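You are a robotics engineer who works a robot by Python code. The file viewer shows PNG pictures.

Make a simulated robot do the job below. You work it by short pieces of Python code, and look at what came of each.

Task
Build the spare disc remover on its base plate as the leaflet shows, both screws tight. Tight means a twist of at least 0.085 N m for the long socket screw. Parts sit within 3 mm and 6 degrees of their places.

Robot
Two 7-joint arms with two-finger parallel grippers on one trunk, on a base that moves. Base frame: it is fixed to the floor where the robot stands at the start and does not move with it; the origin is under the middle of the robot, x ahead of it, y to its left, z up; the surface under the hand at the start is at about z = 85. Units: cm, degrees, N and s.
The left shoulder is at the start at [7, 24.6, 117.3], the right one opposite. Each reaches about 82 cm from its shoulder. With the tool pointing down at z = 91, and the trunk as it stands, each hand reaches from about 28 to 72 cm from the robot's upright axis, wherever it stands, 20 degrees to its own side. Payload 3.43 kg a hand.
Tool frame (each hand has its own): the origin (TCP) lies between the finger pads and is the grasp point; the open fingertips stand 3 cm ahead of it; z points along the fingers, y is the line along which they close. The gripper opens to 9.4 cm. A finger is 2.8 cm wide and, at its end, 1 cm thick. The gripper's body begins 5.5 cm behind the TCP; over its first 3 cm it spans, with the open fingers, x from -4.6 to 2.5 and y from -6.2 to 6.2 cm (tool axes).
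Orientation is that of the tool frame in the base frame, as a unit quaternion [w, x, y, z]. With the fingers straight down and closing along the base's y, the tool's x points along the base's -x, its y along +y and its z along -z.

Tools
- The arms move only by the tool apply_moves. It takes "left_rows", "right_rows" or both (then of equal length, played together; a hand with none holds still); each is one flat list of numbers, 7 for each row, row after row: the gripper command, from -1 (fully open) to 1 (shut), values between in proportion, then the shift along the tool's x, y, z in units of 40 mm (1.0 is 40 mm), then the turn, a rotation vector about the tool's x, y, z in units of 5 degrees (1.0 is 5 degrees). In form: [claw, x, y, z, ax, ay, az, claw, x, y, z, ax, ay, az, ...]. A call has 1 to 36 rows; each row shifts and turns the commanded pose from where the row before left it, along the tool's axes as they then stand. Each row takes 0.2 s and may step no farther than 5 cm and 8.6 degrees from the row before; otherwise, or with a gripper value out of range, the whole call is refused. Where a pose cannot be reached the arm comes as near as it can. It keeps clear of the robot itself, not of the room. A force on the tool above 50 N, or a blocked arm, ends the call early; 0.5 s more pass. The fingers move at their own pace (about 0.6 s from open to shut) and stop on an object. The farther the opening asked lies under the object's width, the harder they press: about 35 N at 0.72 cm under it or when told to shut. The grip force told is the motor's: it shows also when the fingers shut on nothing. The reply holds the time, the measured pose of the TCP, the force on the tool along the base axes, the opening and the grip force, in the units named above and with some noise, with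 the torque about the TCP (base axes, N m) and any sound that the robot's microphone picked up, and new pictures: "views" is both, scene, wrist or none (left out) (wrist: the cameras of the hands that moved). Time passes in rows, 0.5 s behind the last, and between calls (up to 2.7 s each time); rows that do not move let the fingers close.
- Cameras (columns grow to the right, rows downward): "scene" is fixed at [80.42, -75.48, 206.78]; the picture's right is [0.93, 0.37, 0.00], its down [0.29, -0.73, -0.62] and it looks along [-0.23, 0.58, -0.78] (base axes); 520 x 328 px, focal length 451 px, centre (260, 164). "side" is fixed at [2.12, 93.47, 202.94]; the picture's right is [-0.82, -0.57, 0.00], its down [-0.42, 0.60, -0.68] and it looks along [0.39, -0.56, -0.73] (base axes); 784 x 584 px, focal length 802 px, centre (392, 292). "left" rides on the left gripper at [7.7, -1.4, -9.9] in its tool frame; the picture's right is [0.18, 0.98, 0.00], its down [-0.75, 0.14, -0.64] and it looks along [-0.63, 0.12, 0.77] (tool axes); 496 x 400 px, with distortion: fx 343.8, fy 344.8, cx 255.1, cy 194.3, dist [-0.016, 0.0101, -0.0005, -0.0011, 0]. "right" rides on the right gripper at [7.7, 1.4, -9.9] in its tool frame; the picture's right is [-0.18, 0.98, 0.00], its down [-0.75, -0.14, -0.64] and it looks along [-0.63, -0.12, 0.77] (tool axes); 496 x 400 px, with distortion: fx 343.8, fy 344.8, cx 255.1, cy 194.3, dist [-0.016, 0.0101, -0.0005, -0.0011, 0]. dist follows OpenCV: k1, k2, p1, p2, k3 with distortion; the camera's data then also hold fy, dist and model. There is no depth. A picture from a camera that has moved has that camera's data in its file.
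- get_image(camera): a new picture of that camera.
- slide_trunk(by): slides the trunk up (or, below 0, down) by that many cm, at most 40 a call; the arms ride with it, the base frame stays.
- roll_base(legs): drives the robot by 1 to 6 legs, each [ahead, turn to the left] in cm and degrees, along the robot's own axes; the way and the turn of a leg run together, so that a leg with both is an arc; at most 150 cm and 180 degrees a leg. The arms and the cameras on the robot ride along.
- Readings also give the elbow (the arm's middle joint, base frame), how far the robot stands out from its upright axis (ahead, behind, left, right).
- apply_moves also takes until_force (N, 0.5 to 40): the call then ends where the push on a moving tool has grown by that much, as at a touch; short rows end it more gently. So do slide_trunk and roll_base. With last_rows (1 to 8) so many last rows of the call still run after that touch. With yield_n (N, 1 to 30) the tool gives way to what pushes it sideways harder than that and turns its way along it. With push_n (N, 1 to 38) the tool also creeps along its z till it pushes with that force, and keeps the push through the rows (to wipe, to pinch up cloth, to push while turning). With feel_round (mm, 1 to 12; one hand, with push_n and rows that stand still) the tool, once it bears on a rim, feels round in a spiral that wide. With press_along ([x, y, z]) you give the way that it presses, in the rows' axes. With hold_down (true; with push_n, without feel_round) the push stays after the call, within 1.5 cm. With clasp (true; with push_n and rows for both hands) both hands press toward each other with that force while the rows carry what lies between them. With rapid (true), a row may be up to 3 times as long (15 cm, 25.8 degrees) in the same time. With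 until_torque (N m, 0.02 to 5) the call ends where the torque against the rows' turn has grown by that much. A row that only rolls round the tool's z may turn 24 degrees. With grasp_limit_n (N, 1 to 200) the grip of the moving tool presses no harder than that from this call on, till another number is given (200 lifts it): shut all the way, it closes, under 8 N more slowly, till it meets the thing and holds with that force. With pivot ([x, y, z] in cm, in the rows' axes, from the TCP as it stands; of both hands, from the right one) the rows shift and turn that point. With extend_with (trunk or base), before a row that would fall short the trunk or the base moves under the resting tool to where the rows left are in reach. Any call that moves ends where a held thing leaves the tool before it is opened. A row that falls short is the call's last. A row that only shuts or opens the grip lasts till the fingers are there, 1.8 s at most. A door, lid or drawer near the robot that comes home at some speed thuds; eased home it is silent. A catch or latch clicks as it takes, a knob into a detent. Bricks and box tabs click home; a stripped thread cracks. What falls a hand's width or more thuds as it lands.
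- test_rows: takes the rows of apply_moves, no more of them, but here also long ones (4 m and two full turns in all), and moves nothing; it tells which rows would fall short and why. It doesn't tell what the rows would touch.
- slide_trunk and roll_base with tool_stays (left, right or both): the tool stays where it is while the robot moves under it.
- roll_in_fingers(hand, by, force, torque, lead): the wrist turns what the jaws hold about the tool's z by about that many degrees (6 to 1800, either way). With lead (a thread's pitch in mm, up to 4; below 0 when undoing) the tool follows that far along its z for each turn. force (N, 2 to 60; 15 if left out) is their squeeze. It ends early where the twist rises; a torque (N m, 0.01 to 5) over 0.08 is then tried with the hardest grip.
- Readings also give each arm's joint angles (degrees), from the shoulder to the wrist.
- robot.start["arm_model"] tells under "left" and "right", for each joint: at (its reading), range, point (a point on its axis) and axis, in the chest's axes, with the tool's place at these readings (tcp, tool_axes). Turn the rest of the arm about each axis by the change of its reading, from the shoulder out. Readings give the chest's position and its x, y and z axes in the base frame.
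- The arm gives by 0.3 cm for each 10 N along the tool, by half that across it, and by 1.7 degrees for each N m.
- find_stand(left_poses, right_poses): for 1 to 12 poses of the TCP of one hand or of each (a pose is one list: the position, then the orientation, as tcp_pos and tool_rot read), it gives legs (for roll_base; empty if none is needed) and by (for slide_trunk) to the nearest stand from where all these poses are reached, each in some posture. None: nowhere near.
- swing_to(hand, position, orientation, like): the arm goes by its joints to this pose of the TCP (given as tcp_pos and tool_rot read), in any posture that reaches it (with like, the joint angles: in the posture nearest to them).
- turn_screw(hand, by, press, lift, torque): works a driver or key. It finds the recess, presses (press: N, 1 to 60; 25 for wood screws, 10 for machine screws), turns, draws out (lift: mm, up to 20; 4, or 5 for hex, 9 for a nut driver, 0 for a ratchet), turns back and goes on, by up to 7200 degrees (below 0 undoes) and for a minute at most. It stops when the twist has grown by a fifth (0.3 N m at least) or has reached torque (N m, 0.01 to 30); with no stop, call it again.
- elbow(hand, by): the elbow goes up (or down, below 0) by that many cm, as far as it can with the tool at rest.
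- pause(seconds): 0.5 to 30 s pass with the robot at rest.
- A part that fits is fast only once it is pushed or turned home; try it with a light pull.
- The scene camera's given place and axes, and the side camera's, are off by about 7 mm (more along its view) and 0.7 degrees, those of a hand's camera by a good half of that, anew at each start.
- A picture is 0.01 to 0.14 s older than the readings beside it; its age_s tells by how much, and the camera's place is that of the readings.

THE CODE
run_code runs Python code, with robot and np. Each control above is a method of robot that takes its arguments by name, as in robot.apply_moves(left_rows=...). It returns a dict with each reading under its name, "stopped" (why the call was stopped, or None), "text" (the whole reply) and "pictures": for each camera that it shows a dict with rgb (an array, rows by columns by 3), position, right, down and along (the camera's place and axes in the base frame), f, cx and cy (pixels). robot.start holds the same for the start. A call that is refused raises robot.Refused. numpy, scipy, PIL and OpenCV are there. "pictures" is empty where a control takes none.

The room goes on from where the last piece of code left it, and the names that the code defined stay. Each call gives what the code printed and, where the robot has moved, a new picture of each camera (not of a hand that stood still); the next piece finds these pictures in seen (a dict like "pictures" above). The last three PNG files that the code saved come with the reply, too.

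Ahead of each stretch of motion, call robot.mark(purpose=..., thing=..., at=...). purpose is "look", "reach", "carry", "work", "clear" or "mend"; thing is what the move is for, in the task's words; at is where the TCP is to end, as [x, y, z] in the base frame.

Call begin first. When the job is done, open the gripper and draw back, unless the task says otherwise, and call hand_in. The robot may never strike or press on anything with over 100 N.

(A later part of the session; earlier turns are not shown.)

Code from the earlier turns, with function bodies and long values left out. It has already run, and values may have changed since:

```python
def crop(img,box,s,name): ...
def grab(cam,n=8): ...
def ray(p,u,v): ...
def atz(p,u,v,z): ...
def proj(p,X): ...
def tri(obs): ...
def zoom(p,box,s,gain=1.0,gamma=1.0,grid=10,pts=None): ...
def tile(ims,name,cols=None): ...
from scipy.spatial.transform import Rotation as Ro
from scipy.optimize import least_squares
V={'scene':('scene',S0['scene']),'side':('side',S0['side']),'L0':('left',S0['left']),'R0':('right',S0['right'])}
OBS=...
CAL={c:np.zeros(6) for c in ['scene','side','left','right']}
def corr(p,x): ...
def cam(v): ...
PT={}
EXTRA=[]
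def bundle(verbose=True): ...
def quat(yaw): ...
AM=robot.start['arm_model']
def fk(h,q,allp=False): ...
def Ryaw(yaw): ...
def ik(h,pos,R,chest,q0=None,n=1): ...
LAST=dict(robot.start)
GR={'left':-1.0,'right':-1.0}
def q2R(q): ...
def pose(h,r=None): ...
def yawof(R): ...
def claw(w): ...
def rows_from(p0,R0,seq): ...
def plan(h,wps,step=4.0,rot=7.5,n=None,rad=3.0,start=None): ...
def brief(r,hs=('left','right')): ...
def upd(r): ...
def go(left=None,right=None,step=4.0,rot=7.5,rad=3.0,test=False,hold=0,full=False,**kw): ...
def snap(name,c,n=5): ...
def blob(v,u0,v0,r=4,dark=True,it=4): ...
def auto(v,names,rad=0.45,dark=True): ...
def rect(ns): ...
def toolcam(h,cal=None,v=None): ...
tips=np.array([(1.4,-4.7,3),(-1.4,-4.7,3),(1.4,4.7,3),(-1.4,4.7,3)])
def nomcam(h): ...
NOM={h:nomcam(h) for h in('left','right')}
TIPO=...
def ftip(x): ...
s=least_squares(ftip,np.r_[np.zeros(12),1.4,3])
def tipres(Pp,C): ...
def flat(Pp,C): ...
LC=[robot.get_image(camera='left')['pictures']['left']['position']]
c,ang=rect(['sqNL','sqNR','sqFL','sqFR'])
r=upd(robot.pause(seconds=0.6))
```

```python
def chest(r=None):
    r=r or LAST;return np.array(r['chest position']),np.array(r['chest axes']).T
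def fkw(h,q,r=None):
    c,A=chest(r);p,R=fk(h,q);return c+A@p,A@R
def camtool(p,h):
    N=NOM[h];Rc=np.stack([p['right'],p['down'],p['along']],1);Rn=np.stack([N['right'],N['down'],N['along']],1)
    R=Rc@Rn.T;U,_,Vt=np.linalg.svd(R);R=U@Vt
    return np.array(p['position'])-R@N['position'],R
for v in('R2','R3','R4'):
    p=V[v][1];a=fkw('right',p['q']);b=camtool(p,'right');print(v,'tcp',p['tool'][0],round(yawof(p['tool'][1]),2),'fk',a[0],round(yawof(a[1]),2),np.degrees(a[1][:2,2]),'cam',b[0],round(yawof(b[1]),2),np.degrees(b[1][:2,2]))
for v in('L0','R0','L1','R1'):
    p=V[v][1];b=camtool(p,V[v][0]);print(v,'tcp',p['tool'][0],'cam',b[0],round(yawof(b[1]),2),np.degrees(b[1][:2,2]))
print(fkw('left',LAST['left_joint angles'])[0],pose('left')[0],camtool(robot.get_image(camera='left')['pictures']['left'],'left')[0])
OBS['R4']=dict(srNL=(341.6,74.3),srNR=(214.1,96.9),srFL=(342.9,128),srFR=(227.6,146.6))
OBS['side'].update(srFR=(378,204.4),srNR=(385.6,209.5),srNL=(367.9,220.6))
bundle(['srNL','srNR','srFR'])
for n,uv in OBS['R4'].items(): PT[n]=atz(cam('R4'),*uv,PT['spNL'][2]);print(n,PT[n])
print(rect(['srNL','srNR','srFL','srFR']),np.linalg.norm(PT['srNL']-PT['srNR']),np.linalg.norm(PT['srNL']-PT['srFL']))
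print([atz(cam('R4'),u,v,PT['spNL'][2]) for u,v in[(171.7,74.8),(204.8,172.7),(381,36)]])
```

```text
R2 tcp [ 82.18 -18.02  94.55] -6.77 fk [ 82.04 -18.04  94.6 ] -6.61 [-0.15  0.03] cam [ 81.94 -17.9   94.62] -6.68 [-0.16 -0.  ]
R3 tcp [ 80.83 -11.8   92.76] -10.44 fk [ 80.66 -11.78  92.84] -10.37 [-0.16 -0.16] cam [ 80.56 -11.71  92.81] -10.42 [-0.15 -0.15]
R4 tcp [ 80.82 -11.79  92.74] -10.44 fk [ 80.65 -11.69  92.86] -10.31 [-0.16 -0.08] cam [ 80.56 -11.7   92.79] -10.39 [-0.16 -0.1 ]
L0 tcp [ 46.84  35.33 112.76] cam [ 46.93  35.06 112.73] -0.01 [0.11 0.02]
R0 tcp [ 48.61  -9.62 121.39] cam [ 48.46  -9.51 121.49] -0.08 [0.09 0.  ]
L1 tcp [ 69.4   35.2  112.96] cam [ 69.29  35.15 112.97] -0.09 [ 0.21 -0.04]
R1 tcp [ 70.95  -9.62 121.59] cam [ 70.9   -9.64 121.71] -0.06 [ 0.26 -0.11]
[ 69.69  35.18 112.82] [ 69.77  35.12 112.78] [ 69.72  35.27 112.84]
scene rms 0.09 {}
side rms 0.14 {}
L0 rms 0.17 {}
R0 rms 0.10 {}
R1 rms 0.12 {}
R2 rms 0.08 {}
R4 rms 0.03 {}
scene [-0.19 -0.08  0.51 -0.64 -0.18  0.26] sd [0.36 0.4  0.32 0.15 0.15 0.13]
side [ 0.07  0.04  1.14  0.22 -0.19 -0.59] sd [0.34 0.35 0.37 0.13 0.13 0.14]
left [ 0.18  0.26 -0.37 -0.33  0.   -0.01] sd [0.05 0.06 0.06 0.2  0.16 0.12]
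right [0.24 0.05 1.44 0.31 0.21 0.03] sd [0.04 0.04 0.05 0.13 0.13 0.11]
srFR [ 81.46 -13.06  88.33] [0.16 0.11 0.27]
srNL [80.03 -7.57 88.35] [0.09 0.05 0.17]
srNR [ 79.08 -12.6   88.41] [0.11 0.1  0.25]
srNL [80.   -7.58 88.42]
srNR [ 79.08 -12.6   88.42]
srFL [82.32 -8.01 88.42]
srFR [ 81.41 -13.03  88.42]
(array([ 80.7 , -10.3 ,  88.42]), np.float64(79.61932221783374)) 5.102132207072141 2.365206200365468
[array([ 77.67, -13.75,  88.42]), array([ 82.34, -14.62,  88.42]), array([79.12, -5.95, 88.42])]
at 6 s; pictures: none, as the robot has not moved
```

```python
CH=[chest()]
def est(h,r=None,p=None,ch=None):
    r=r or LAST;p=p or robot.get_image(camera=h)['pictures'][h]
    c,A=ch or chest(r);f=fk(h,r[h+'_joint angles']);a=(c+A@f[0],A@f[1]);b=camtool(p,h);t=(np.array(r[h+'_tcp_pos'],float),q2R(r[h+'_tool_rot']))
    w=[.5,.25,.25]
    return w[0]*a[0]+w[1]*b[0]+w[2]*t[0],Ro.from_matrix([a[1],b[1],t[1]]).mean(w).as_matrix(),(a[0],b[0],t[0])
def setcam(p,h,t,R):
    N=NOM[h];p['raw']={k:p[k] for k in('position','right','down','along')};p['tool']=(t,R)
    p['position']=t+R@N['position']
    for k in('right','down','along'): p[k]=R@N[k]
def R2q(R): q=Ro.from_matrix(R).as_quat();return [q[3],*q[:3]]
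ch1=(np.array([22.51,-.02,117.29]),np.array([[1.0,-0.0012,0.0027],[0.0012,1.0,-0.0001],[-0.0027,0.0001,1.0]]).T)
for v in('L0','R0','L1','R1','R2','R4'):
    h,p=V[v]
    rr={h+'_joint angles':AM[h]['at'] if v[1]=='0' else p['q'],h+'_tcp_pos':p['tool'][0],h+'_tool_rot':R2q(p['tool'][1])}
    t,R,a=est(h,rr,p,chest(robot.start) if v[1]=='0' else ch1 if v[1]=='1' else chest());setcam(p,h,t,R);print(v,t,np.array(a).ravel()-np.tile(t,3))
def pose(h,r=None):
    t,R,_=est(h,r);return t,R
def snap(name,c,n=4):
    p=grab(c,n);p.pop('all');V[name]=(c,p)
    if c in('left','right'):
        t,R,a=est(c,LAST,p);setcam(p,c,t,R);p['w']=LAST[c+'_gripper_width'];p['q']=LAST[c+'_joint angles'];print(name,'fk/cam/tcp dev',np.array(a).ravel()-np.tile(t,3),'chest',LAST['chest position'])
    return p
bundle(['srNL','srNR','srFR','pinA','pinB','spNL'])
for n,uv in OBS['R4'].items(): PT[n]=atz(cam('R4'),*uv,88.3)
c,ang=rect(['srNL','srNR','srFL','srFR']);print(c,ang)
robot.mark(purpose='reach',thing='spacer block of the disc remover',at=[c[0],c[1],88.7])
go(right=[((c[0],c[1],92.2),ang-90,None),((c[0],c[1],88.7),ang-90,None)],step=1.2,rad=.7,until_force=6)
snap('R5','right')
```

```text
L0 [ 46.92  35.25 112.76] [ 0.03  0.05  0.02  0.01 -0.19 -0.03 -0.08  0.08 -0.  ]
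R0 [ 48.56  -9.56 121.42] [ 0.02  0.01 -0.02 -0.09  0.05  0.07  0.05 -0.06 -0.03]
L1 [ 69.41  35.18 112.96] [ 0.07  0.   -0.01 -0.12 -0.03  0.01 -0.01  0.02  0.  ]
R1 [ 70.96  -9.63 121.58] [ 0.03 -0.   -0.07 -0.06 -0.01  0.12 -0.01  0.01  0.01]
R2 [ 82.05 -18.    94.59] [-0.01 -0.04  0.01 -0.11  0.1   0.02  0.13 -0.02 -0.04]
R4 [ 80.67 -11.72  92.81] [-0.02  0.03  0.05 -0.11  0.02 -0.02  0.15 -0.07 -0.07]
scene rms 0.09 {}
side rms 0.12 {}
L0 rms 0.16 {}
R0 rms 0.10 {}
R1 rms 0.08 {}
R2 rms 0.06 {}
R4 rms 0.03 {}
scene [-0.16  0.02  0.2  -0.62 -0.16  0.24] sd [0.36 0.4  0.31 0.15 0.14 0.13]
side [-0.01  0.06  0.7   0.19 -0.2  -0.59] sd [0.34 0.34 0.36 0.13 0.13 0.14]
left [ 0.18  0.25 -0.35 -0.35 -0.01 -0.04] sd [0.05 0.06 0.05 0.2  0.16 0.12]
right [0.23 0.04 1.42 0.25 0.25 0.06] sd [0.04 0.04 0.05 0.13 0.13 0.11]
pinA [54.29 17.49 91.01] [0.07 0.08 0.12]
pinB [59.29 14.72 91.01] [0.07 0.08 0.12]
spNL [ 81.02 -14.55  88.25] [0.09 0.09 0.13]
srFR [ 81.71 -13.17  88.06] [0.16 0.11 0.27]
srNL [80.21 -7.57 88.18] [0.09 0.05 0.17]
srNR [ 79.28 -12.7   88.15] [0.11 0.1  0.25]
[ 80.87 -10.34  88.3 ] 79.63222637489413
rows 6 | every row is in reach
t 8.8 stopped None
  right [ 80.95 -10.21  88.75] yaw -10.45 tilt [0.15 0.13] F [0.1, 0.7, -1.5] T [0.01, 0.0, -0.01] w 9.43 g 0.1 q [116.6, -2.6, 21.7, 72.0, -9.3, -56.7, 54.5]
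R5 fk/cam/tcp dev [ 0.03 -0.05 -0.01 -0.03  0.05  0.04 -0.04  0.04 -0.02] chest [22.77, -0.02, 117.29]
at 9 s; pictures: scene, right, side
```

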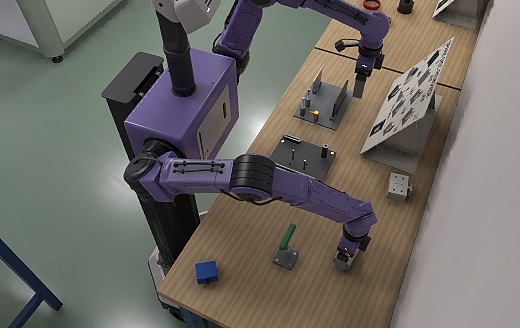

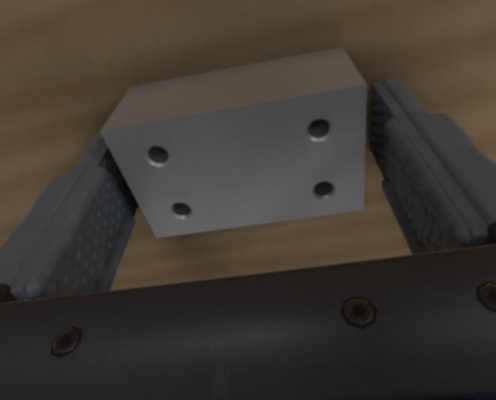

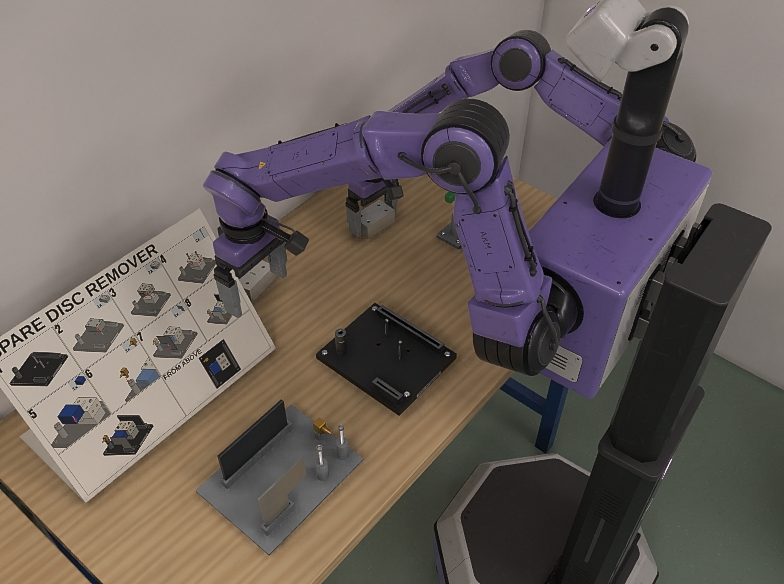

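```python
def grip(h,g,**kw):
    r=upd(robot.apply_moves(**{h+'_rows':[float(g),0,0,0,0,0,0]},**kw));GR[h]=g;brief(r,[h]);return r
grip('right',1)
snap('R6','right')
def camat(h,t,yaw):
    p=dict(NOM[h]);setcam(p,h,np.array(t,float),Ryaw(yaw));return corr(p,CAL[h])
pc=(PT['pinA']+PT['pinB'])/2
for z in(102,104,106):
  for dy in(0,.5):
    print(z,dy,proj(camat('right',(pc[0],pc[1]+dy,z),86),[PT[n] for n in('pinA','pinB','holeA','holeB','post','bNL','bFL')]).round().tolist())
tile([zoom(V['R5'][1],(95,35,385,245),3,gamma=.7),zoom(V['R6'][1],(95,35,385,245),3,gamma=.7)],'a.png')
```

```text
t 10.3 stopped None
  right [ 81.05 -10.29  88.9 ] yaw -10.39 tilt [0.37 0.22] F [-1.1, -1.7, 2.3] T [0.16, -0.09, 0.02] w 8.18 g 35.2 q [116.9, -2.5, 21.7, 72.2, -9.3, -56.6, 54.3]
R6 fk/cam/tcp dev [ 0.05 -0.06  0.04 -0.07  0.13 -0.03 -0.03 -0.02 -0.04] chest [22.81, -0.07, 117.25]
102 0 [[297.0, 78.0], [200.0, 53.0], [285.0, 15.0], [217.0, 66.0], [176.0, 186.0], [379.0, 113.0], [171.0, 172.0]]
102 0.5 [[295.0, 70.0], [197.0, 44.0], [284.0, 7.0], [215.0, 59.0], [173.0, 180.0], [379.0, 107.0], [168.0, 167.0]]
104 0 [[294.0, 66.0], [204.0, 43.0], [283.0, 8.0], [219.0, 56.0], [181.0, 169.0], [372.0, 102.0], [175.0, 159.0]]
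104 0.5 [[292.0, 59.0], [201.0, 34.0], [282.0, 0.0], [217.0, 50.0], [178.0, 164.0], [372.0, 96.0], [172.0, 154.0]]
106 0 [[291.0, 56.0], [207.0, 33.0], [281.0, 2.0], [221.0, 48.0], [185.0, 154.0], [366.0, 92.0], [178.0, 147.0]]
106 0.5 [[290.0, 49.0], [205.0, 25.0], [280.0, -5.0], [219.0, 42.0], [183.0, 149.0], [365.0, 86.0], [176.0, 143.0]]
at 10 s; pictures: scene, right, side, a.png
```

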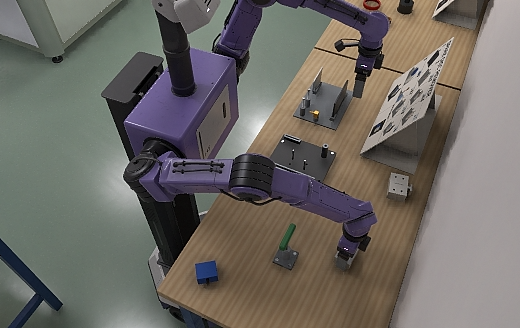

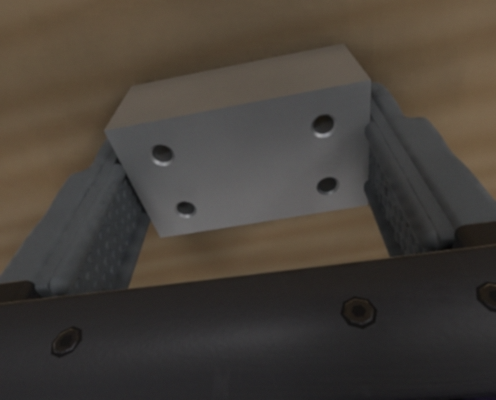

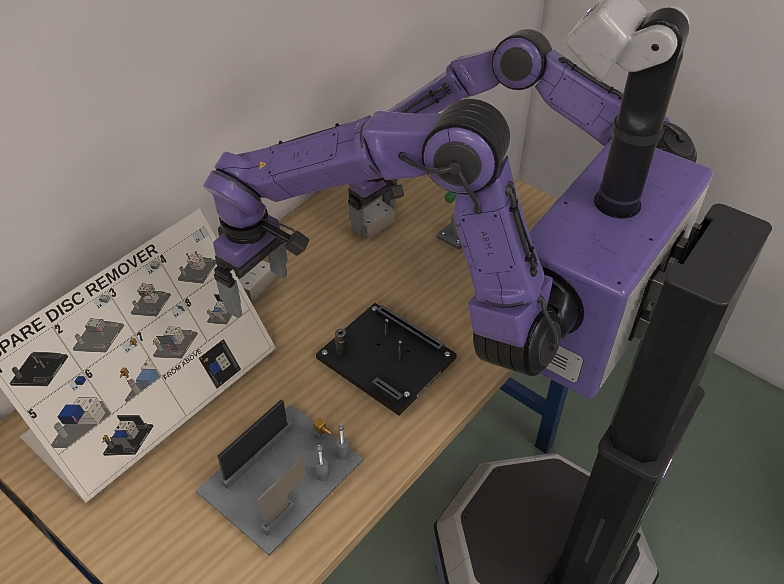

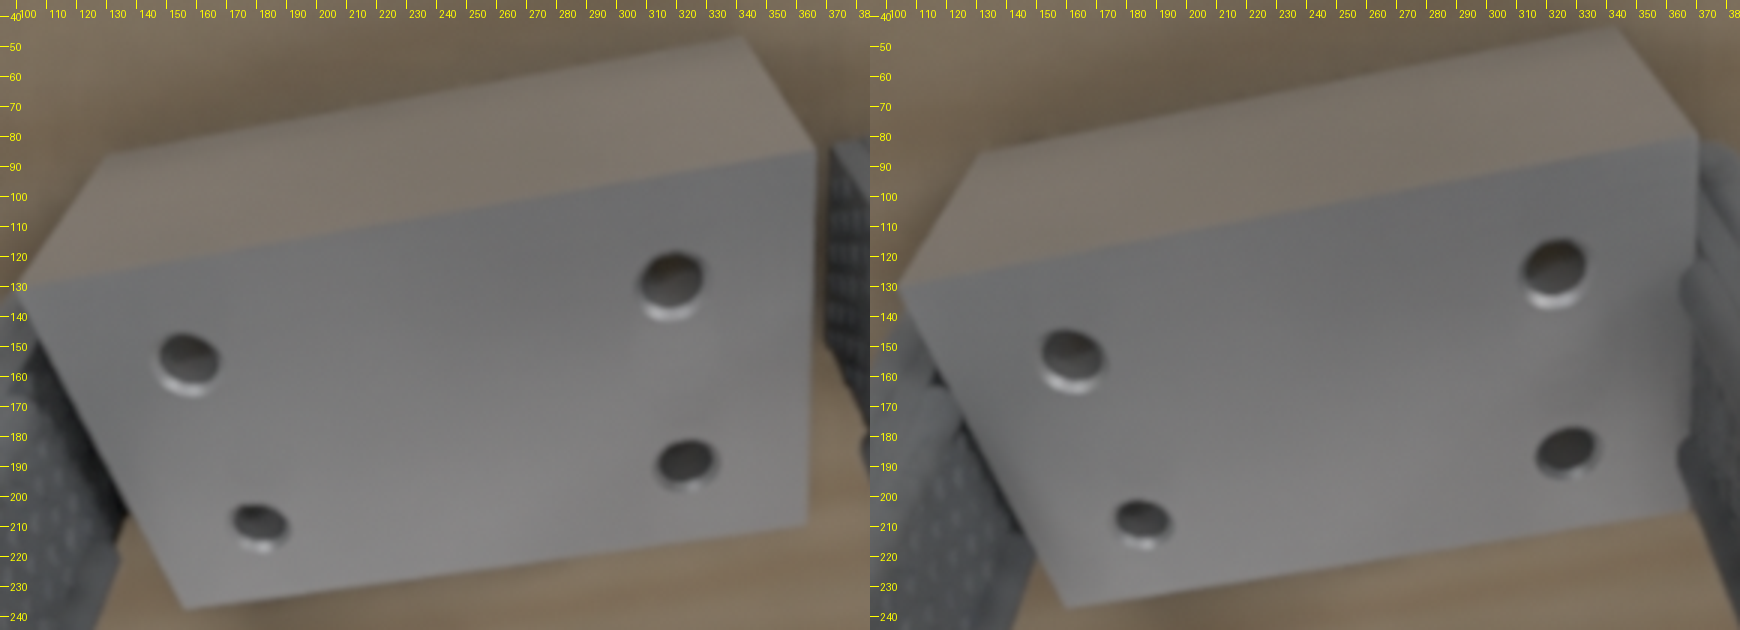

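```python
from scipy.ndimage import map_coordinates
def edge(v,a,b,w=3,n=25,t0=.1,t1=.9,ch=None):
    im=np.asarray(V[v][1]['rgb'],float);a=np.array(a,float);b=np.array(b,float);d=(b-a)/np.linalg.norm(b-a);nr=np.array([-d[1],d[0]])
    s=np.arange(-w,w+.01,.25);out=[]
    for t in np.linspace(t0,t1,n):
        c=a+(b-a)*t;pr=0
        for k in(-1,0,1):
            Pp=c+k*d+np.outer(s,nr);pr=pr+np.stack([map_coordinates(im[...,j],[Pp[:,1],Pp[:,0]],order=1,mode='nearest') for j in range(3)],1)
        dv=pr[-3:].mean(0)-pr[:3].mean(0) if ch is None else np.array(ch,float)
        g=np.gradient(pr@dv);g=np.clip(g-.4*g.max(),0,None)
        if g.sum()>0: out.append(c+nr*(g*s).sum()/g.sum())
    return np.array(out)
def fitmodel(model,x0,views,w=(4,2.5),prior=None,show=True):
    """model(x)->list of 3D segments; views: list of (name,camera,[(index,t0,t1)])"""
    x=np.array(x0,float)
    for ww in w:
        data=[];sg=model(x)
        for v,c,ids in views:
            for e in ids:
                i,t0,t1=e if isinstance(e,tuple) else (e,.1,.9)
                a,b=proj(c,sg[i]);pts=edge(v,a,b,ww,max(4,min(20,int(np.linalg.norm(b-a)*(t1-t0)/3))),t0,t1)
                data.append((i,np.array(c['position']),np.array([ray(c,*p)[1] for p in pts]),c['f'],v))
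        def f(x,rep=False):
            sg=model(x);r=[]
            for i,o,D,ff,v in data:
                nn=np.cross(sg[i][0]-o,sg[i][1]-o);e=D@nn/np.linalg.norm(nn)*ff;r.append(e)
                if rep: print('%s/%d %.2f±%.2f'%(v,i,e.mean(),e.std()),end='; ')
            if prior: r.append(np.atleast_1d(prior(x)))
            return np.concatenate(r)
        s=least_squares(f,x,loss='soft_l1',f_scale=.5);x=s.x
    if show: f(x,True);print();print('fit',x)
    return x
def boxsegs(c,R,dx,dy,dz):
    P_=lambda a,b,k:c+R@np.array([a*dx/2,b*dy/2,k*dz])
    return [np.array(s) for s in[(P_(1,-1,0),P_(1,1,0)),(P_(1,1,0),P_(-1,1,0)),(P_(-1,1,0),P_(-1,-1,0)),(P_(1,-1,0),P_(-1,-1,0)),(P_(1,-1,1),P_(1,1,1)),(P_(1,-1,0),P_(1,-1,1)),(P_(1,1,0),P_(1,1,1))]]
x=fitmodel(lambda x:boxsegs(x[:3],Ryaw(x[3]),*x[4:7]),[80.9,-10.35,88.2,-10.4,4.8,8.05,3.2],[('R4',cam('R4'),[0,2,3,4,5,6]),('R5',cam('R5'),list(range(7)))],w=(6,3,2.5))
TC=lambda h:corr(NOM[h],CAL[h])
rv=lambda a:Ro.from_rotvec(np.radians(a)).as_matrix()
for v in('R5','R6'):
    y=fitmodel(lambda y:boxsegs(y[:3],rv(y[3:6]),*x[4:7]),[0,0,.6,0,0,0],[(v,TC('right'),[0,(1,.05,.3),2,(3,.05,.25),4,5,6])],w=(7,3,2.5))
zoom(V['R6'][1],(330,60,470,260),5,gamma=.6).save('a.png')
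```

```text
R4/0 0.41±0.15; R4/2 -0.04±0.10; R4/3 -0.44±0.05; R4/4 0.66±0.09; R4/5 0.78±0.05; R4/6 -0.66±0.05; R5/0 -0.37±0.12; R5/1 0.00±0.10; R5/2 0.03±0.09; R5/3 0.40±0.16; R5/4 -0.28±0.07; R5/5 -0.29±0.09; R5/6 0.20±0.04; 
fit [ 81.03 -10.36  87.99 -10.56   4.94   8.23   3.5 ]
R5/0 -0.01±0.11; R5/1 -0.03±0.07; R5/2 0.00±0.09; R5/3 0.04±0.11; R5/4 -0.02±0.07; R5/5 0.04±0.06; R5/6 -0.04±0.04; 
fit [-0.09 -0.14  0.75  0.14  0.07  0.08]
R6/0 -0.00±0.11; R6/1 0.02±0.15; R6/2 -0.04±0.08; R6/3 -0.02±0.07; R6/4 -0.06±0.06; R6/5 0.04±0.06; R6/6 -0.03±0.03; 
fit [-0.06  0.03  0.82  1.6   0.27 -0.17]
at 10 s; pictures: a.png
```

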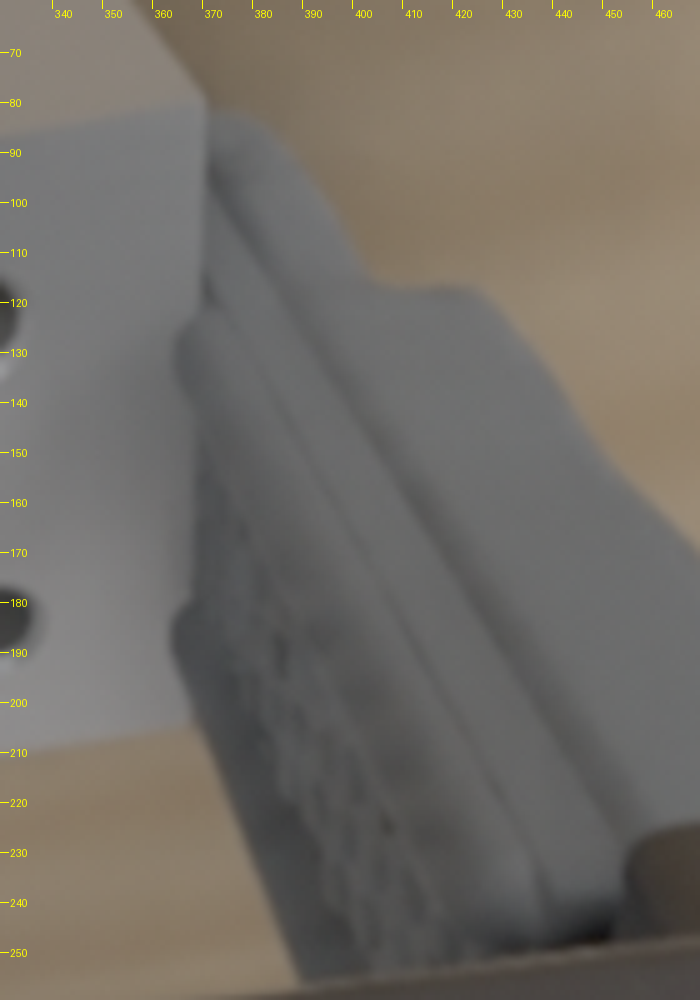

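```python
pts=[]
for zz in(3,2,1,0,-1,-2):
    for xx in(1.35,-1.35):
        for yy in(4.71,-4.71): pts.append((xx,yy,zz))
tile([zoom(V['R1'][1],(350,65,496,270),5,gamma=.55,pts=proj(TC('right'),pts)),zoom(V['L1'][1],(325,100,471,305),5,gamma=.6,pts=proj(TC('left'),pts))],'a.png')
zoom(V['R6'][1],(30,110,190,300),5,gamma=.55).save('b.png')
```

```text
at 10 s; pictures: a.png, b.png
```

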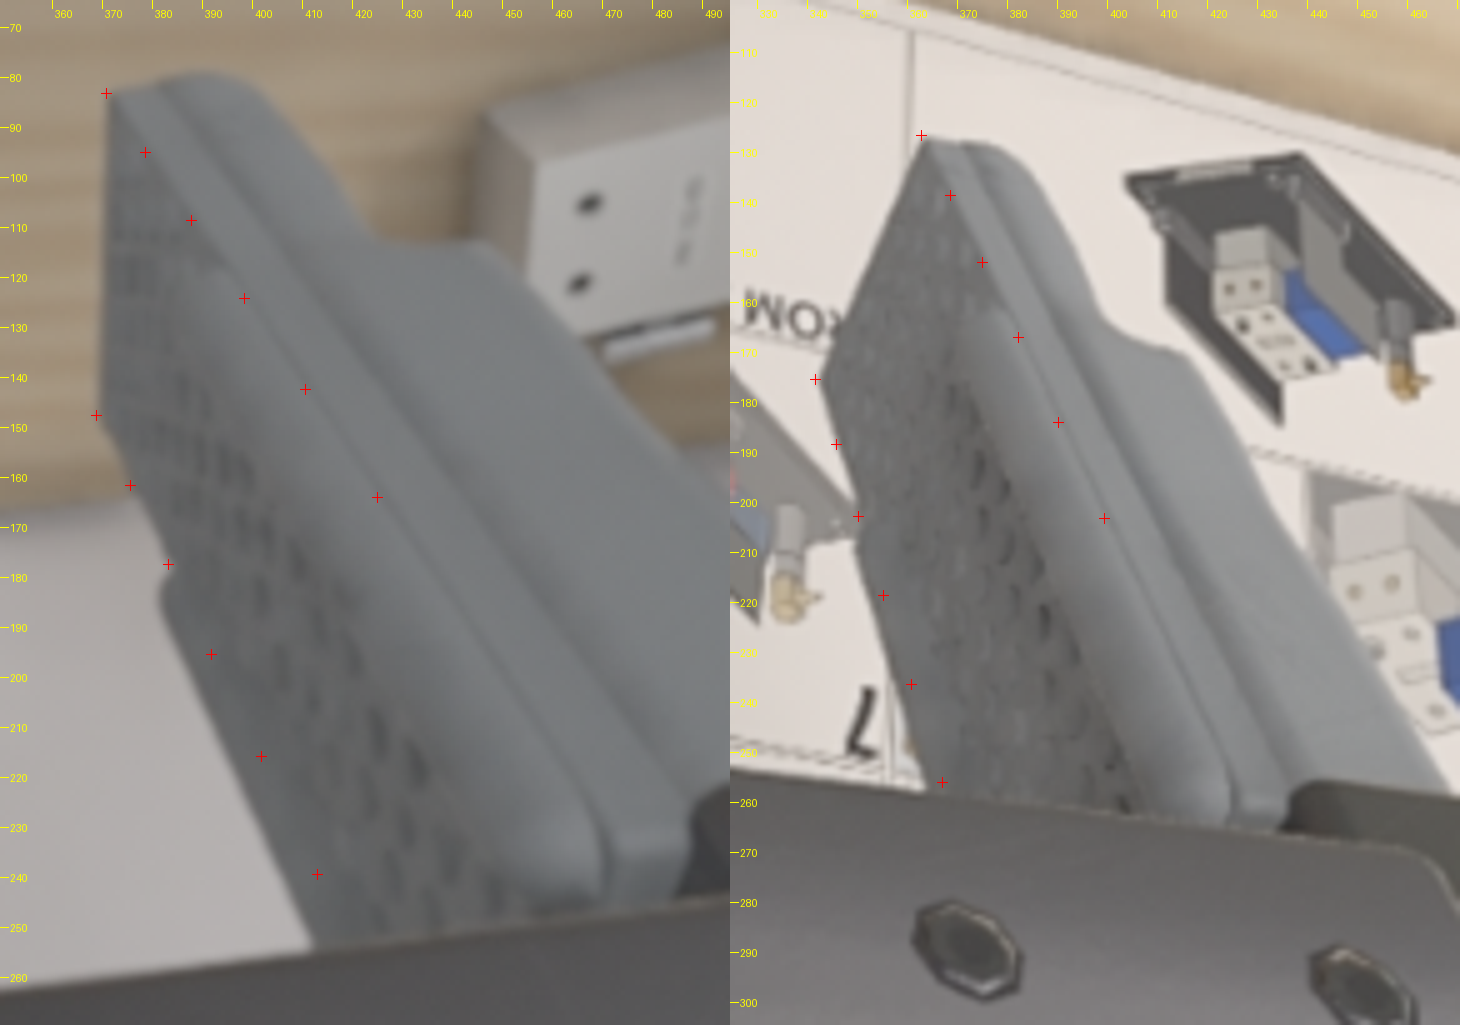

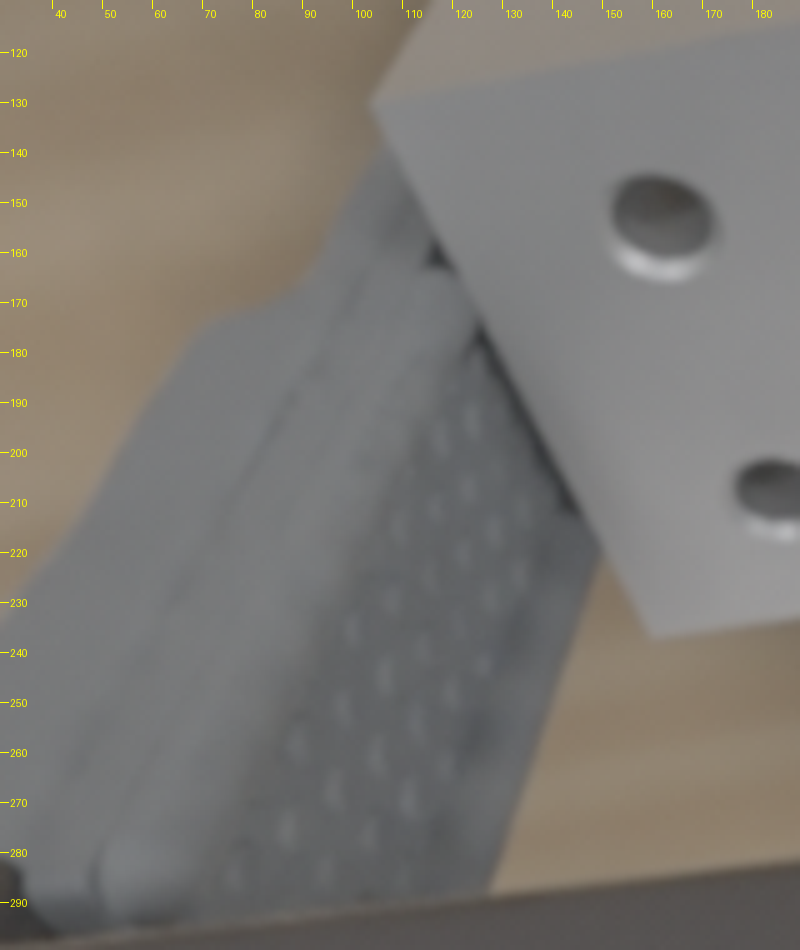

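```python
robot.mark(purpose='mend',thing='spacer block of the disc remover',at=[81.0,-10.3,89.4])
g=claw(8.9)
r=upd(robot.apply_moves(right_rows=[g,0,0,0,0,0,0, g,-.02,-.03,-.16,0,0,0, g,0,0,0,0,0,0, 1,0,0,0,0,0,0]));GR['right']=1;brief(r,['right'])
snap('R7','right')
SP=(4.8,8.0,3.4)
y=fitmodel(lambda y:boxsegs(y[:3],rv(y[3:6]),*SP),[0.15,0,1.1,0,0,0],[('R7',TC('right'),[0,(1,.05,.3),2,(3,.05,.25),4,5,6])],w=(7,3,2.5))
```

```text
t 12.6 stopped None
  right [ 81.   -10.47  89.26] yaw -10.43 tilt [0.39 0.38] F [0.3, 0.7, -0.1] T [-0.01, -0.04, 0.0] w 7.98 g 35.1 q [117.7, -2.1, 21.7, 72.9, -9.2, -56.6, 54.2]
R7 fk/cam/tcp dev [ 0.11  0.   -0.01 -0.13 -0.04  0.04 -0.08  0.03 -0.03] chest [22.87, 0.02, 117.16]
R7/0 0.00±0.08; R7/1 0.02±0.16; R7/2 -0.01±0.09; R7/3 -0.00±0.05; R7/4 -0.01±0.07; R7/5 0.01±0.04; R7/6 0.01±0.06; 
fit [ 0.11 -0.02  1.01  0.39  0.2  -0.13]
at 13 s; pictures: scene, right, side
```

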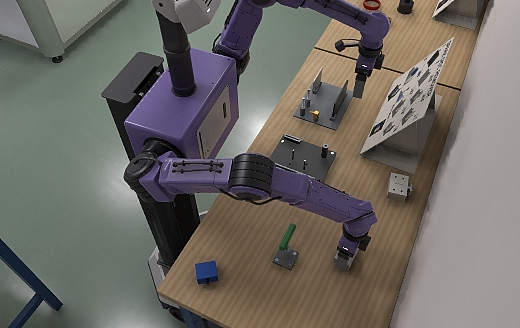

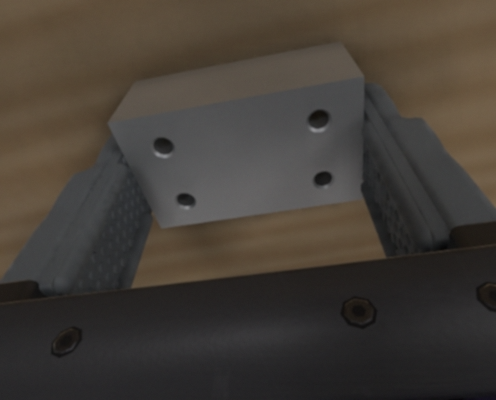

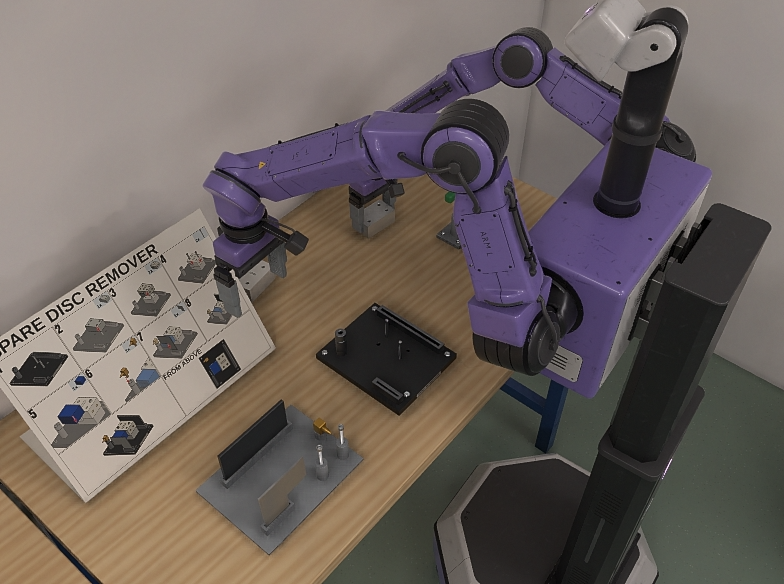

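```python
CH=[np.array(a) for a in[(22.75,-.03,117.31),(22.77,-.02,117.29),(22.81,-.07,117.25),(22.87,.02,117.16)]]
def upd(r):
    LAST.update(r)
    if 'chest position' in r:
        c=np.array(r['chest position'])
        if CH and np.abs(c-np.mean(CH,0)).max()>.4: print('CHEST MOVED',c,r['trunk travel left (down, up)']);CH.clear()
        CH.append(c)
    return r
def chest(r=None):
    r=r or LAST;return np.mean(CH,0),np.array(r['chest axes']).T
pc=(PT['pinA']+PT['pinB'])/2
robot.mark(purpose='carry',thing='spacer block of the disc remover',at=[pc[0],pc[1],90.7])
p0=pose('right')[0]
go(right=[((p0[0]-.5,p0[1]+.5,97),-5,None),((pc[0],pc[1]+.6,107),86,None)],rad=6)
snap('R8','right')
y=fitmodel(lambda y:boxsegs(y[:3],rv(y[3:6]),*SP),y,[('R8',TC('right'),[0,(1,.05,.3),2,(3,.05,.25),4,5,6])],w=(4,2.5))
zoom(V['R8'][1],(100,0,400,130),5,gamma=.6,pts=proj(cam('R8'),[PT[n] for n in('pinA','pinB','holeA','holeB','post','bNL','bFL','bFR','ls1')])).save('a.png')
```

```text
rows 16 | every row is in reach
t 17.0 stopped None
  right [ 56.55  16.72 106.86] yaw 86.05 tilt [-0.13 -0.25] F [-0.5, -0.1, -3.8] T [-0.02, 0.02, -0.02] w 7.98 g 34.6 q [135.4, -15.2, 68.7, 84.9, -15.7, -81.5, 18.0]
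R8 fk/cam/tcp dev [-0.02  0.   -0.07 -0.    0.06  0.11  0.04 -0.06  0.03] chest [22.74, 0.02, 117.38]
R8/0 -0.04±0.07; R8/1 -0.03±0.31; R8/2 -0.10±0.08; R8/3 -0.04±0.13; R8/4 -0.16±0.08; R8/5 0.13±0.10; R8/6 -0.18±0.09; 
fit [ 0.12 -0.03  1.    0.06  0.18 -0.26]
at 17 s; pictures: scene, right, side, a.png
```

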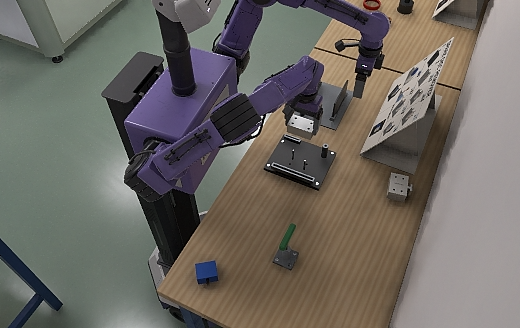

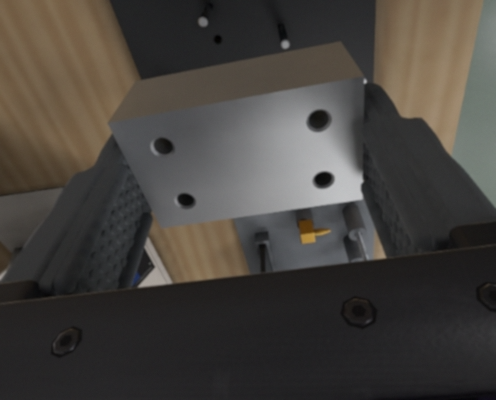

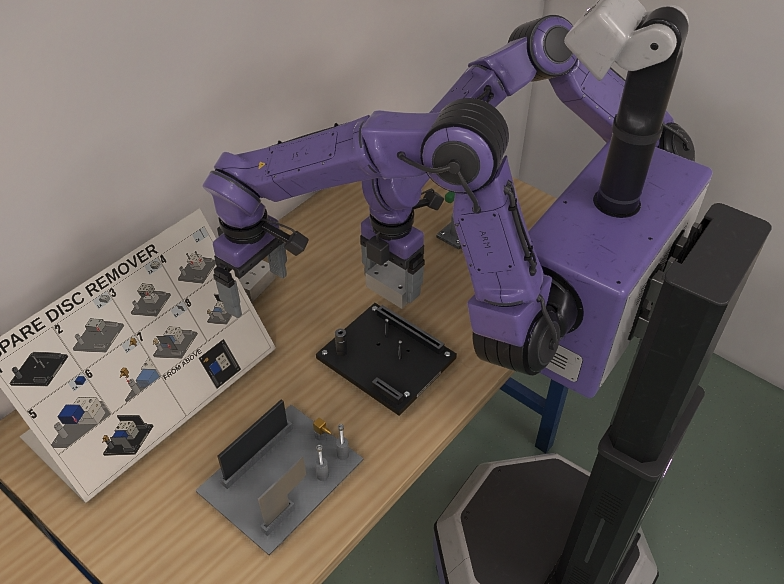

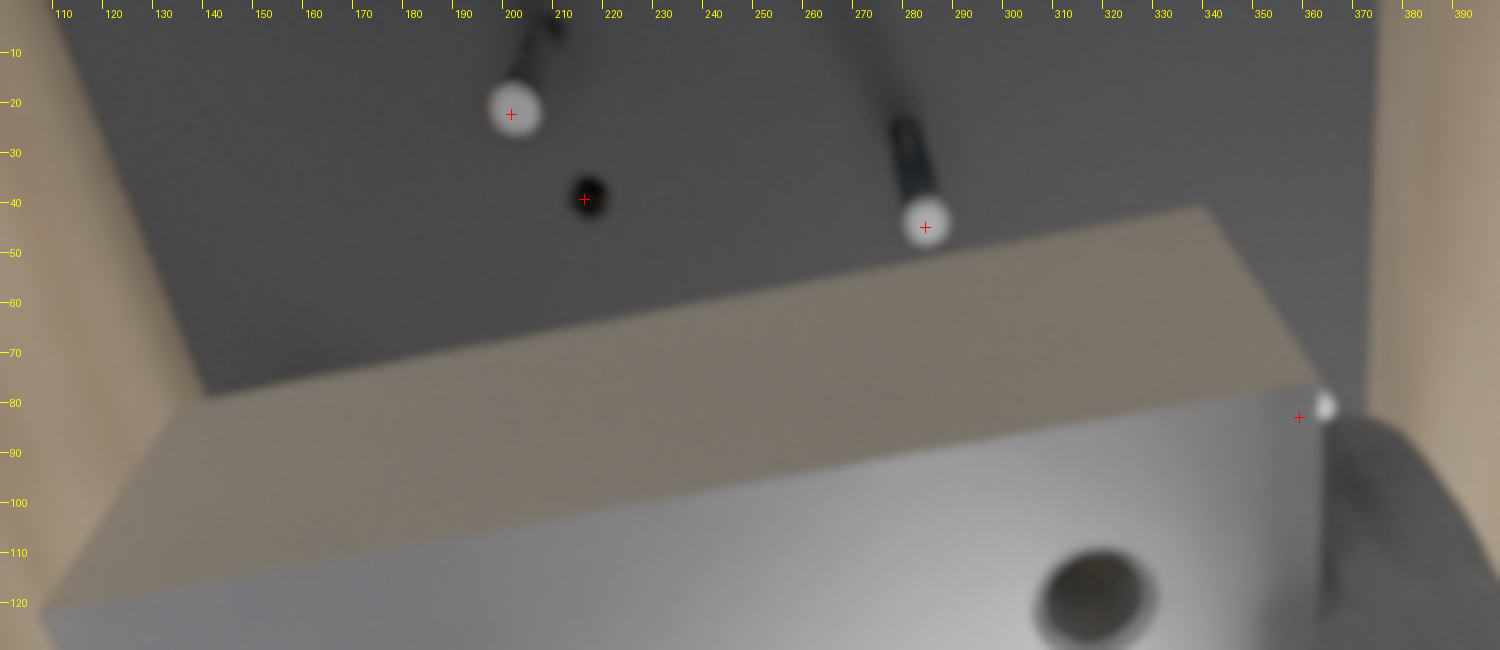

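```python
def blob(v,u0,v0,r=4,dark=True,it=4,_b=blob): return tuple(map(float,_b(v,u0,v0,r,dark,it)))
OBS['R8']=dict(pinA=(284.8,43.7),pinB=(202.6,21.3),holeB=(217.5,39.3))
print(blob('R8',202.6,21.3,7,False))
bundle(['pinA','pinB','holeA','holeB','post'])
def onplane(c,u,v,p,n):
    o,d=ray(c,u,v);return o+d*((p-o)@n)/(d@n)
Rb=rv(y[3:6])
hs=[onplane(TC('right'),*uv,y[:3],Rb[:,2]) for uv in[(318.6,120.3),(162.6,146.3),(323,180),(185.2,200.3)]]
print([Rb.T@(h-y[:3]) for h in hs])
d=PT['pinB']-PT['pinA'];print('pin dist',np.linalg.norm(d),np.degrees(np.arctan2(d[1],d[0])));d=PT['holeB']-PT['holeA'];print(np.linalg.norm(d),np.degrees(np.arctan2(d[1],d[0])))
for a,b in(('bFR','bNR'),('bFL','bFR'),('ls1','ls0')):
    d=PT[a]-PT[b];print(a,b,np.linalg.norm(d),np.degrees(np.arctan2(d[1],d[0])))
zoom(V['R8'][1],(140,100,380,275),6,gamma=.7,pts=[(318.6,120.3),(162.6,146.3),(323,180),(185.2,200.3)]+list(proj(cam('R8'),[PT[n] for n in('noz','tFR','tNR')]))).save('a.png')
```

```text
(202.6, 21.6)
scene rms 0.10 {}
side rms 0.12 {}
L0 rms 0.17 {}
R0 rms 0.11 {}
R1 rms 0.08 {}
R2 rms 0.06 {}
R4 rms 0.03 {}
R8 rms 0.16 {}
scene [-0.15  0.04  0.18 -0.62 -0.18  0.21] sd [0.36 0.4  0.31 0.15 0.14 0.13]
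side [ 0.    0.06  0.66  0.18 -0.19 -0.64] sd [0.34 0.34 0.35 0.13 0.12 0.13]
left [ 0.18  0.27 -0.35 -0.28 -0.01 -0.06] sd [0.05 0.06 0.05 0.18 0.15 0.12]
right [0.23 0.04 1.42 0.27 0.22 0.01] sd [0.04 0.03 0.04 0.11 0.12 0.09]
holeA [54.13 15.07 86.24] [0.06 0.07 0.13]
holeB [59.45 17.1  86.24] [0.06 0.06 0.13]
pinA [54.28 17.44 90.96] [0.05 0.06 0.11]
pinB [59.28 14.69 90.97] [0.05 0.05 0.11]
post [63.83 22.55 91.82] [0.09 0.1  0.15]
[array([ 1.21,  2.6 , -0.  ]), array([ 1.23, -2.57,  0.  ]), array([-1.2 ,  2.59,  0.  ]), array([-1.18, -2.58, -0.  ])]
pin dist 5.698292163374064 -28.832058379548346
5.698203686071194 20.866420582577444
bFR bNR 17.60766386808658 -3.9741304395401866
bFL bFR 14.15036721104175 86.04247259653947
ls1 ls0 13.914965220561639 -4.045842172867651
at 17 s; pictures: a.png
```

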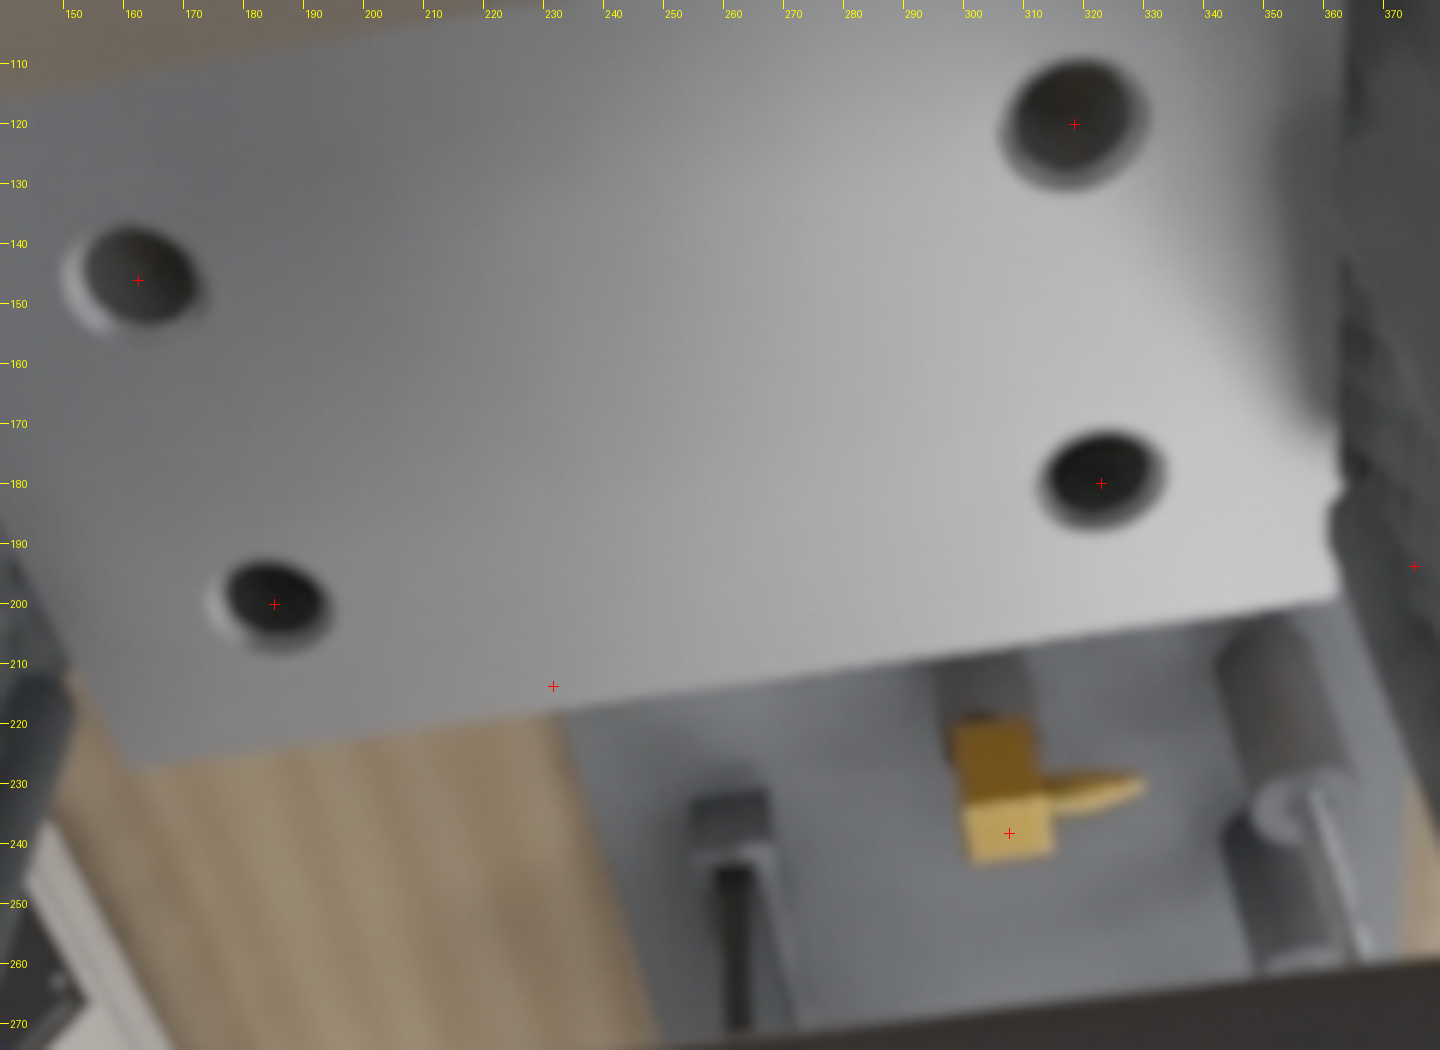

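```python
OBS['R8']['noz']=(307.4,237.6)
def truepose(v):
    h=V[v][0];c=cam(v);N=TC(h);Rc=np.stack([c['right'],c['down'],c['along']],1);Rn=np.stack([N['right'],N['down'],N['along']],1)
    R=Rc@Rn.T;return c['position']-R@N['position'],R
def go(left=None,right=None,step=4.0,rot=7.5,rad=3.0,test=False,hold=0,full=False,start={},**kw):
    Wp={h:w for h,w in(('left',left),('right',right)) if w};st={h:start.get(h) or pose(h) for h in Wp}
    N=max(len(plan(h,w,step,rot,rad=rad,start=st[h]))//7 for h,w in Wp.items())
    a={h+'_rows':plan(h,w,step,rot,N,rad,st[h]) for h,w in Wp.items()}
    for k in a: a[k]+=([a[k][-7]]+[0]*6)*hold
    t=robot.test_rows(**a)
    if test or not t['text'].startswith('every row is in reach'): print('NOT MOVED',N,t['text']);return None
    r=upd(robot.apply_moves(**a,**kw))
    for h in Wp: GR[h]=a[h+'_rows'][-7]
    print('rows',N,end=' ');brief(r,Wp);extra(r)
    return r
STD=('time_s','left_','right_','trunk travel','robot x','stands out','chest ','left joints','right joints')
def extra(r):
    for l in r['text'].split('\n'):
        if not l.startswith(STD) or 'mean' in l: print('   >>',l)
pc=np.mean([PT[n] for n in('pinA','pinB','holeA','holeB')],0)
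off=y[:3]+Rb[:,2]*3.4;YW=85.8
tgt=np.array([pc[0],pc[1],90.97+.4])-Ryaw(YW)@off;print(tgt,truepose('R8')[0],pose('right')[0])
go(right=[(tgt+[0,0,3],YW,None),(tgt,YW,None)],step=2.5,start={'right':truepose('R8')},hold=1)
snap('R9','right');snap('side9','side');snap('scene9','scene');print(pose('right')[0],yawof(pose('right')[1]))
zoom(V['R9'][1],(0,0,496,300),3,gamma=.6,grid=20,pts=proj(cam('R9'),[PT[n] for n in PT])).save('a.png')
```

```text
[56.76 16.21 95.77] [ 56.57  16.73 106.86] [ 56.55  16.72 106.86]
rows 7 t 19.1 stopped None
  right [56.89 16.44 95.99] yaw 85.98 tilt [-0.12 -0.17] F [-0.1, 1.0, -3.4] T [0.01, 0.01, -0.02] w 7.98 g 34.9 q [122.7, -18.5, 62.7, 87.2, -31.9, -69.7, 19.8]
R9 fk/cam/tcp dev [ 0.01 -0.01 -0.02 -0.03  0.08  0.07  0.02 -0.06 -0.02] chest [22.72, 0.03, 117.33]
[56.89 16.44 95.99] 85.97783901850998
at 19 s; pictures: scene, right, side, a.png
```

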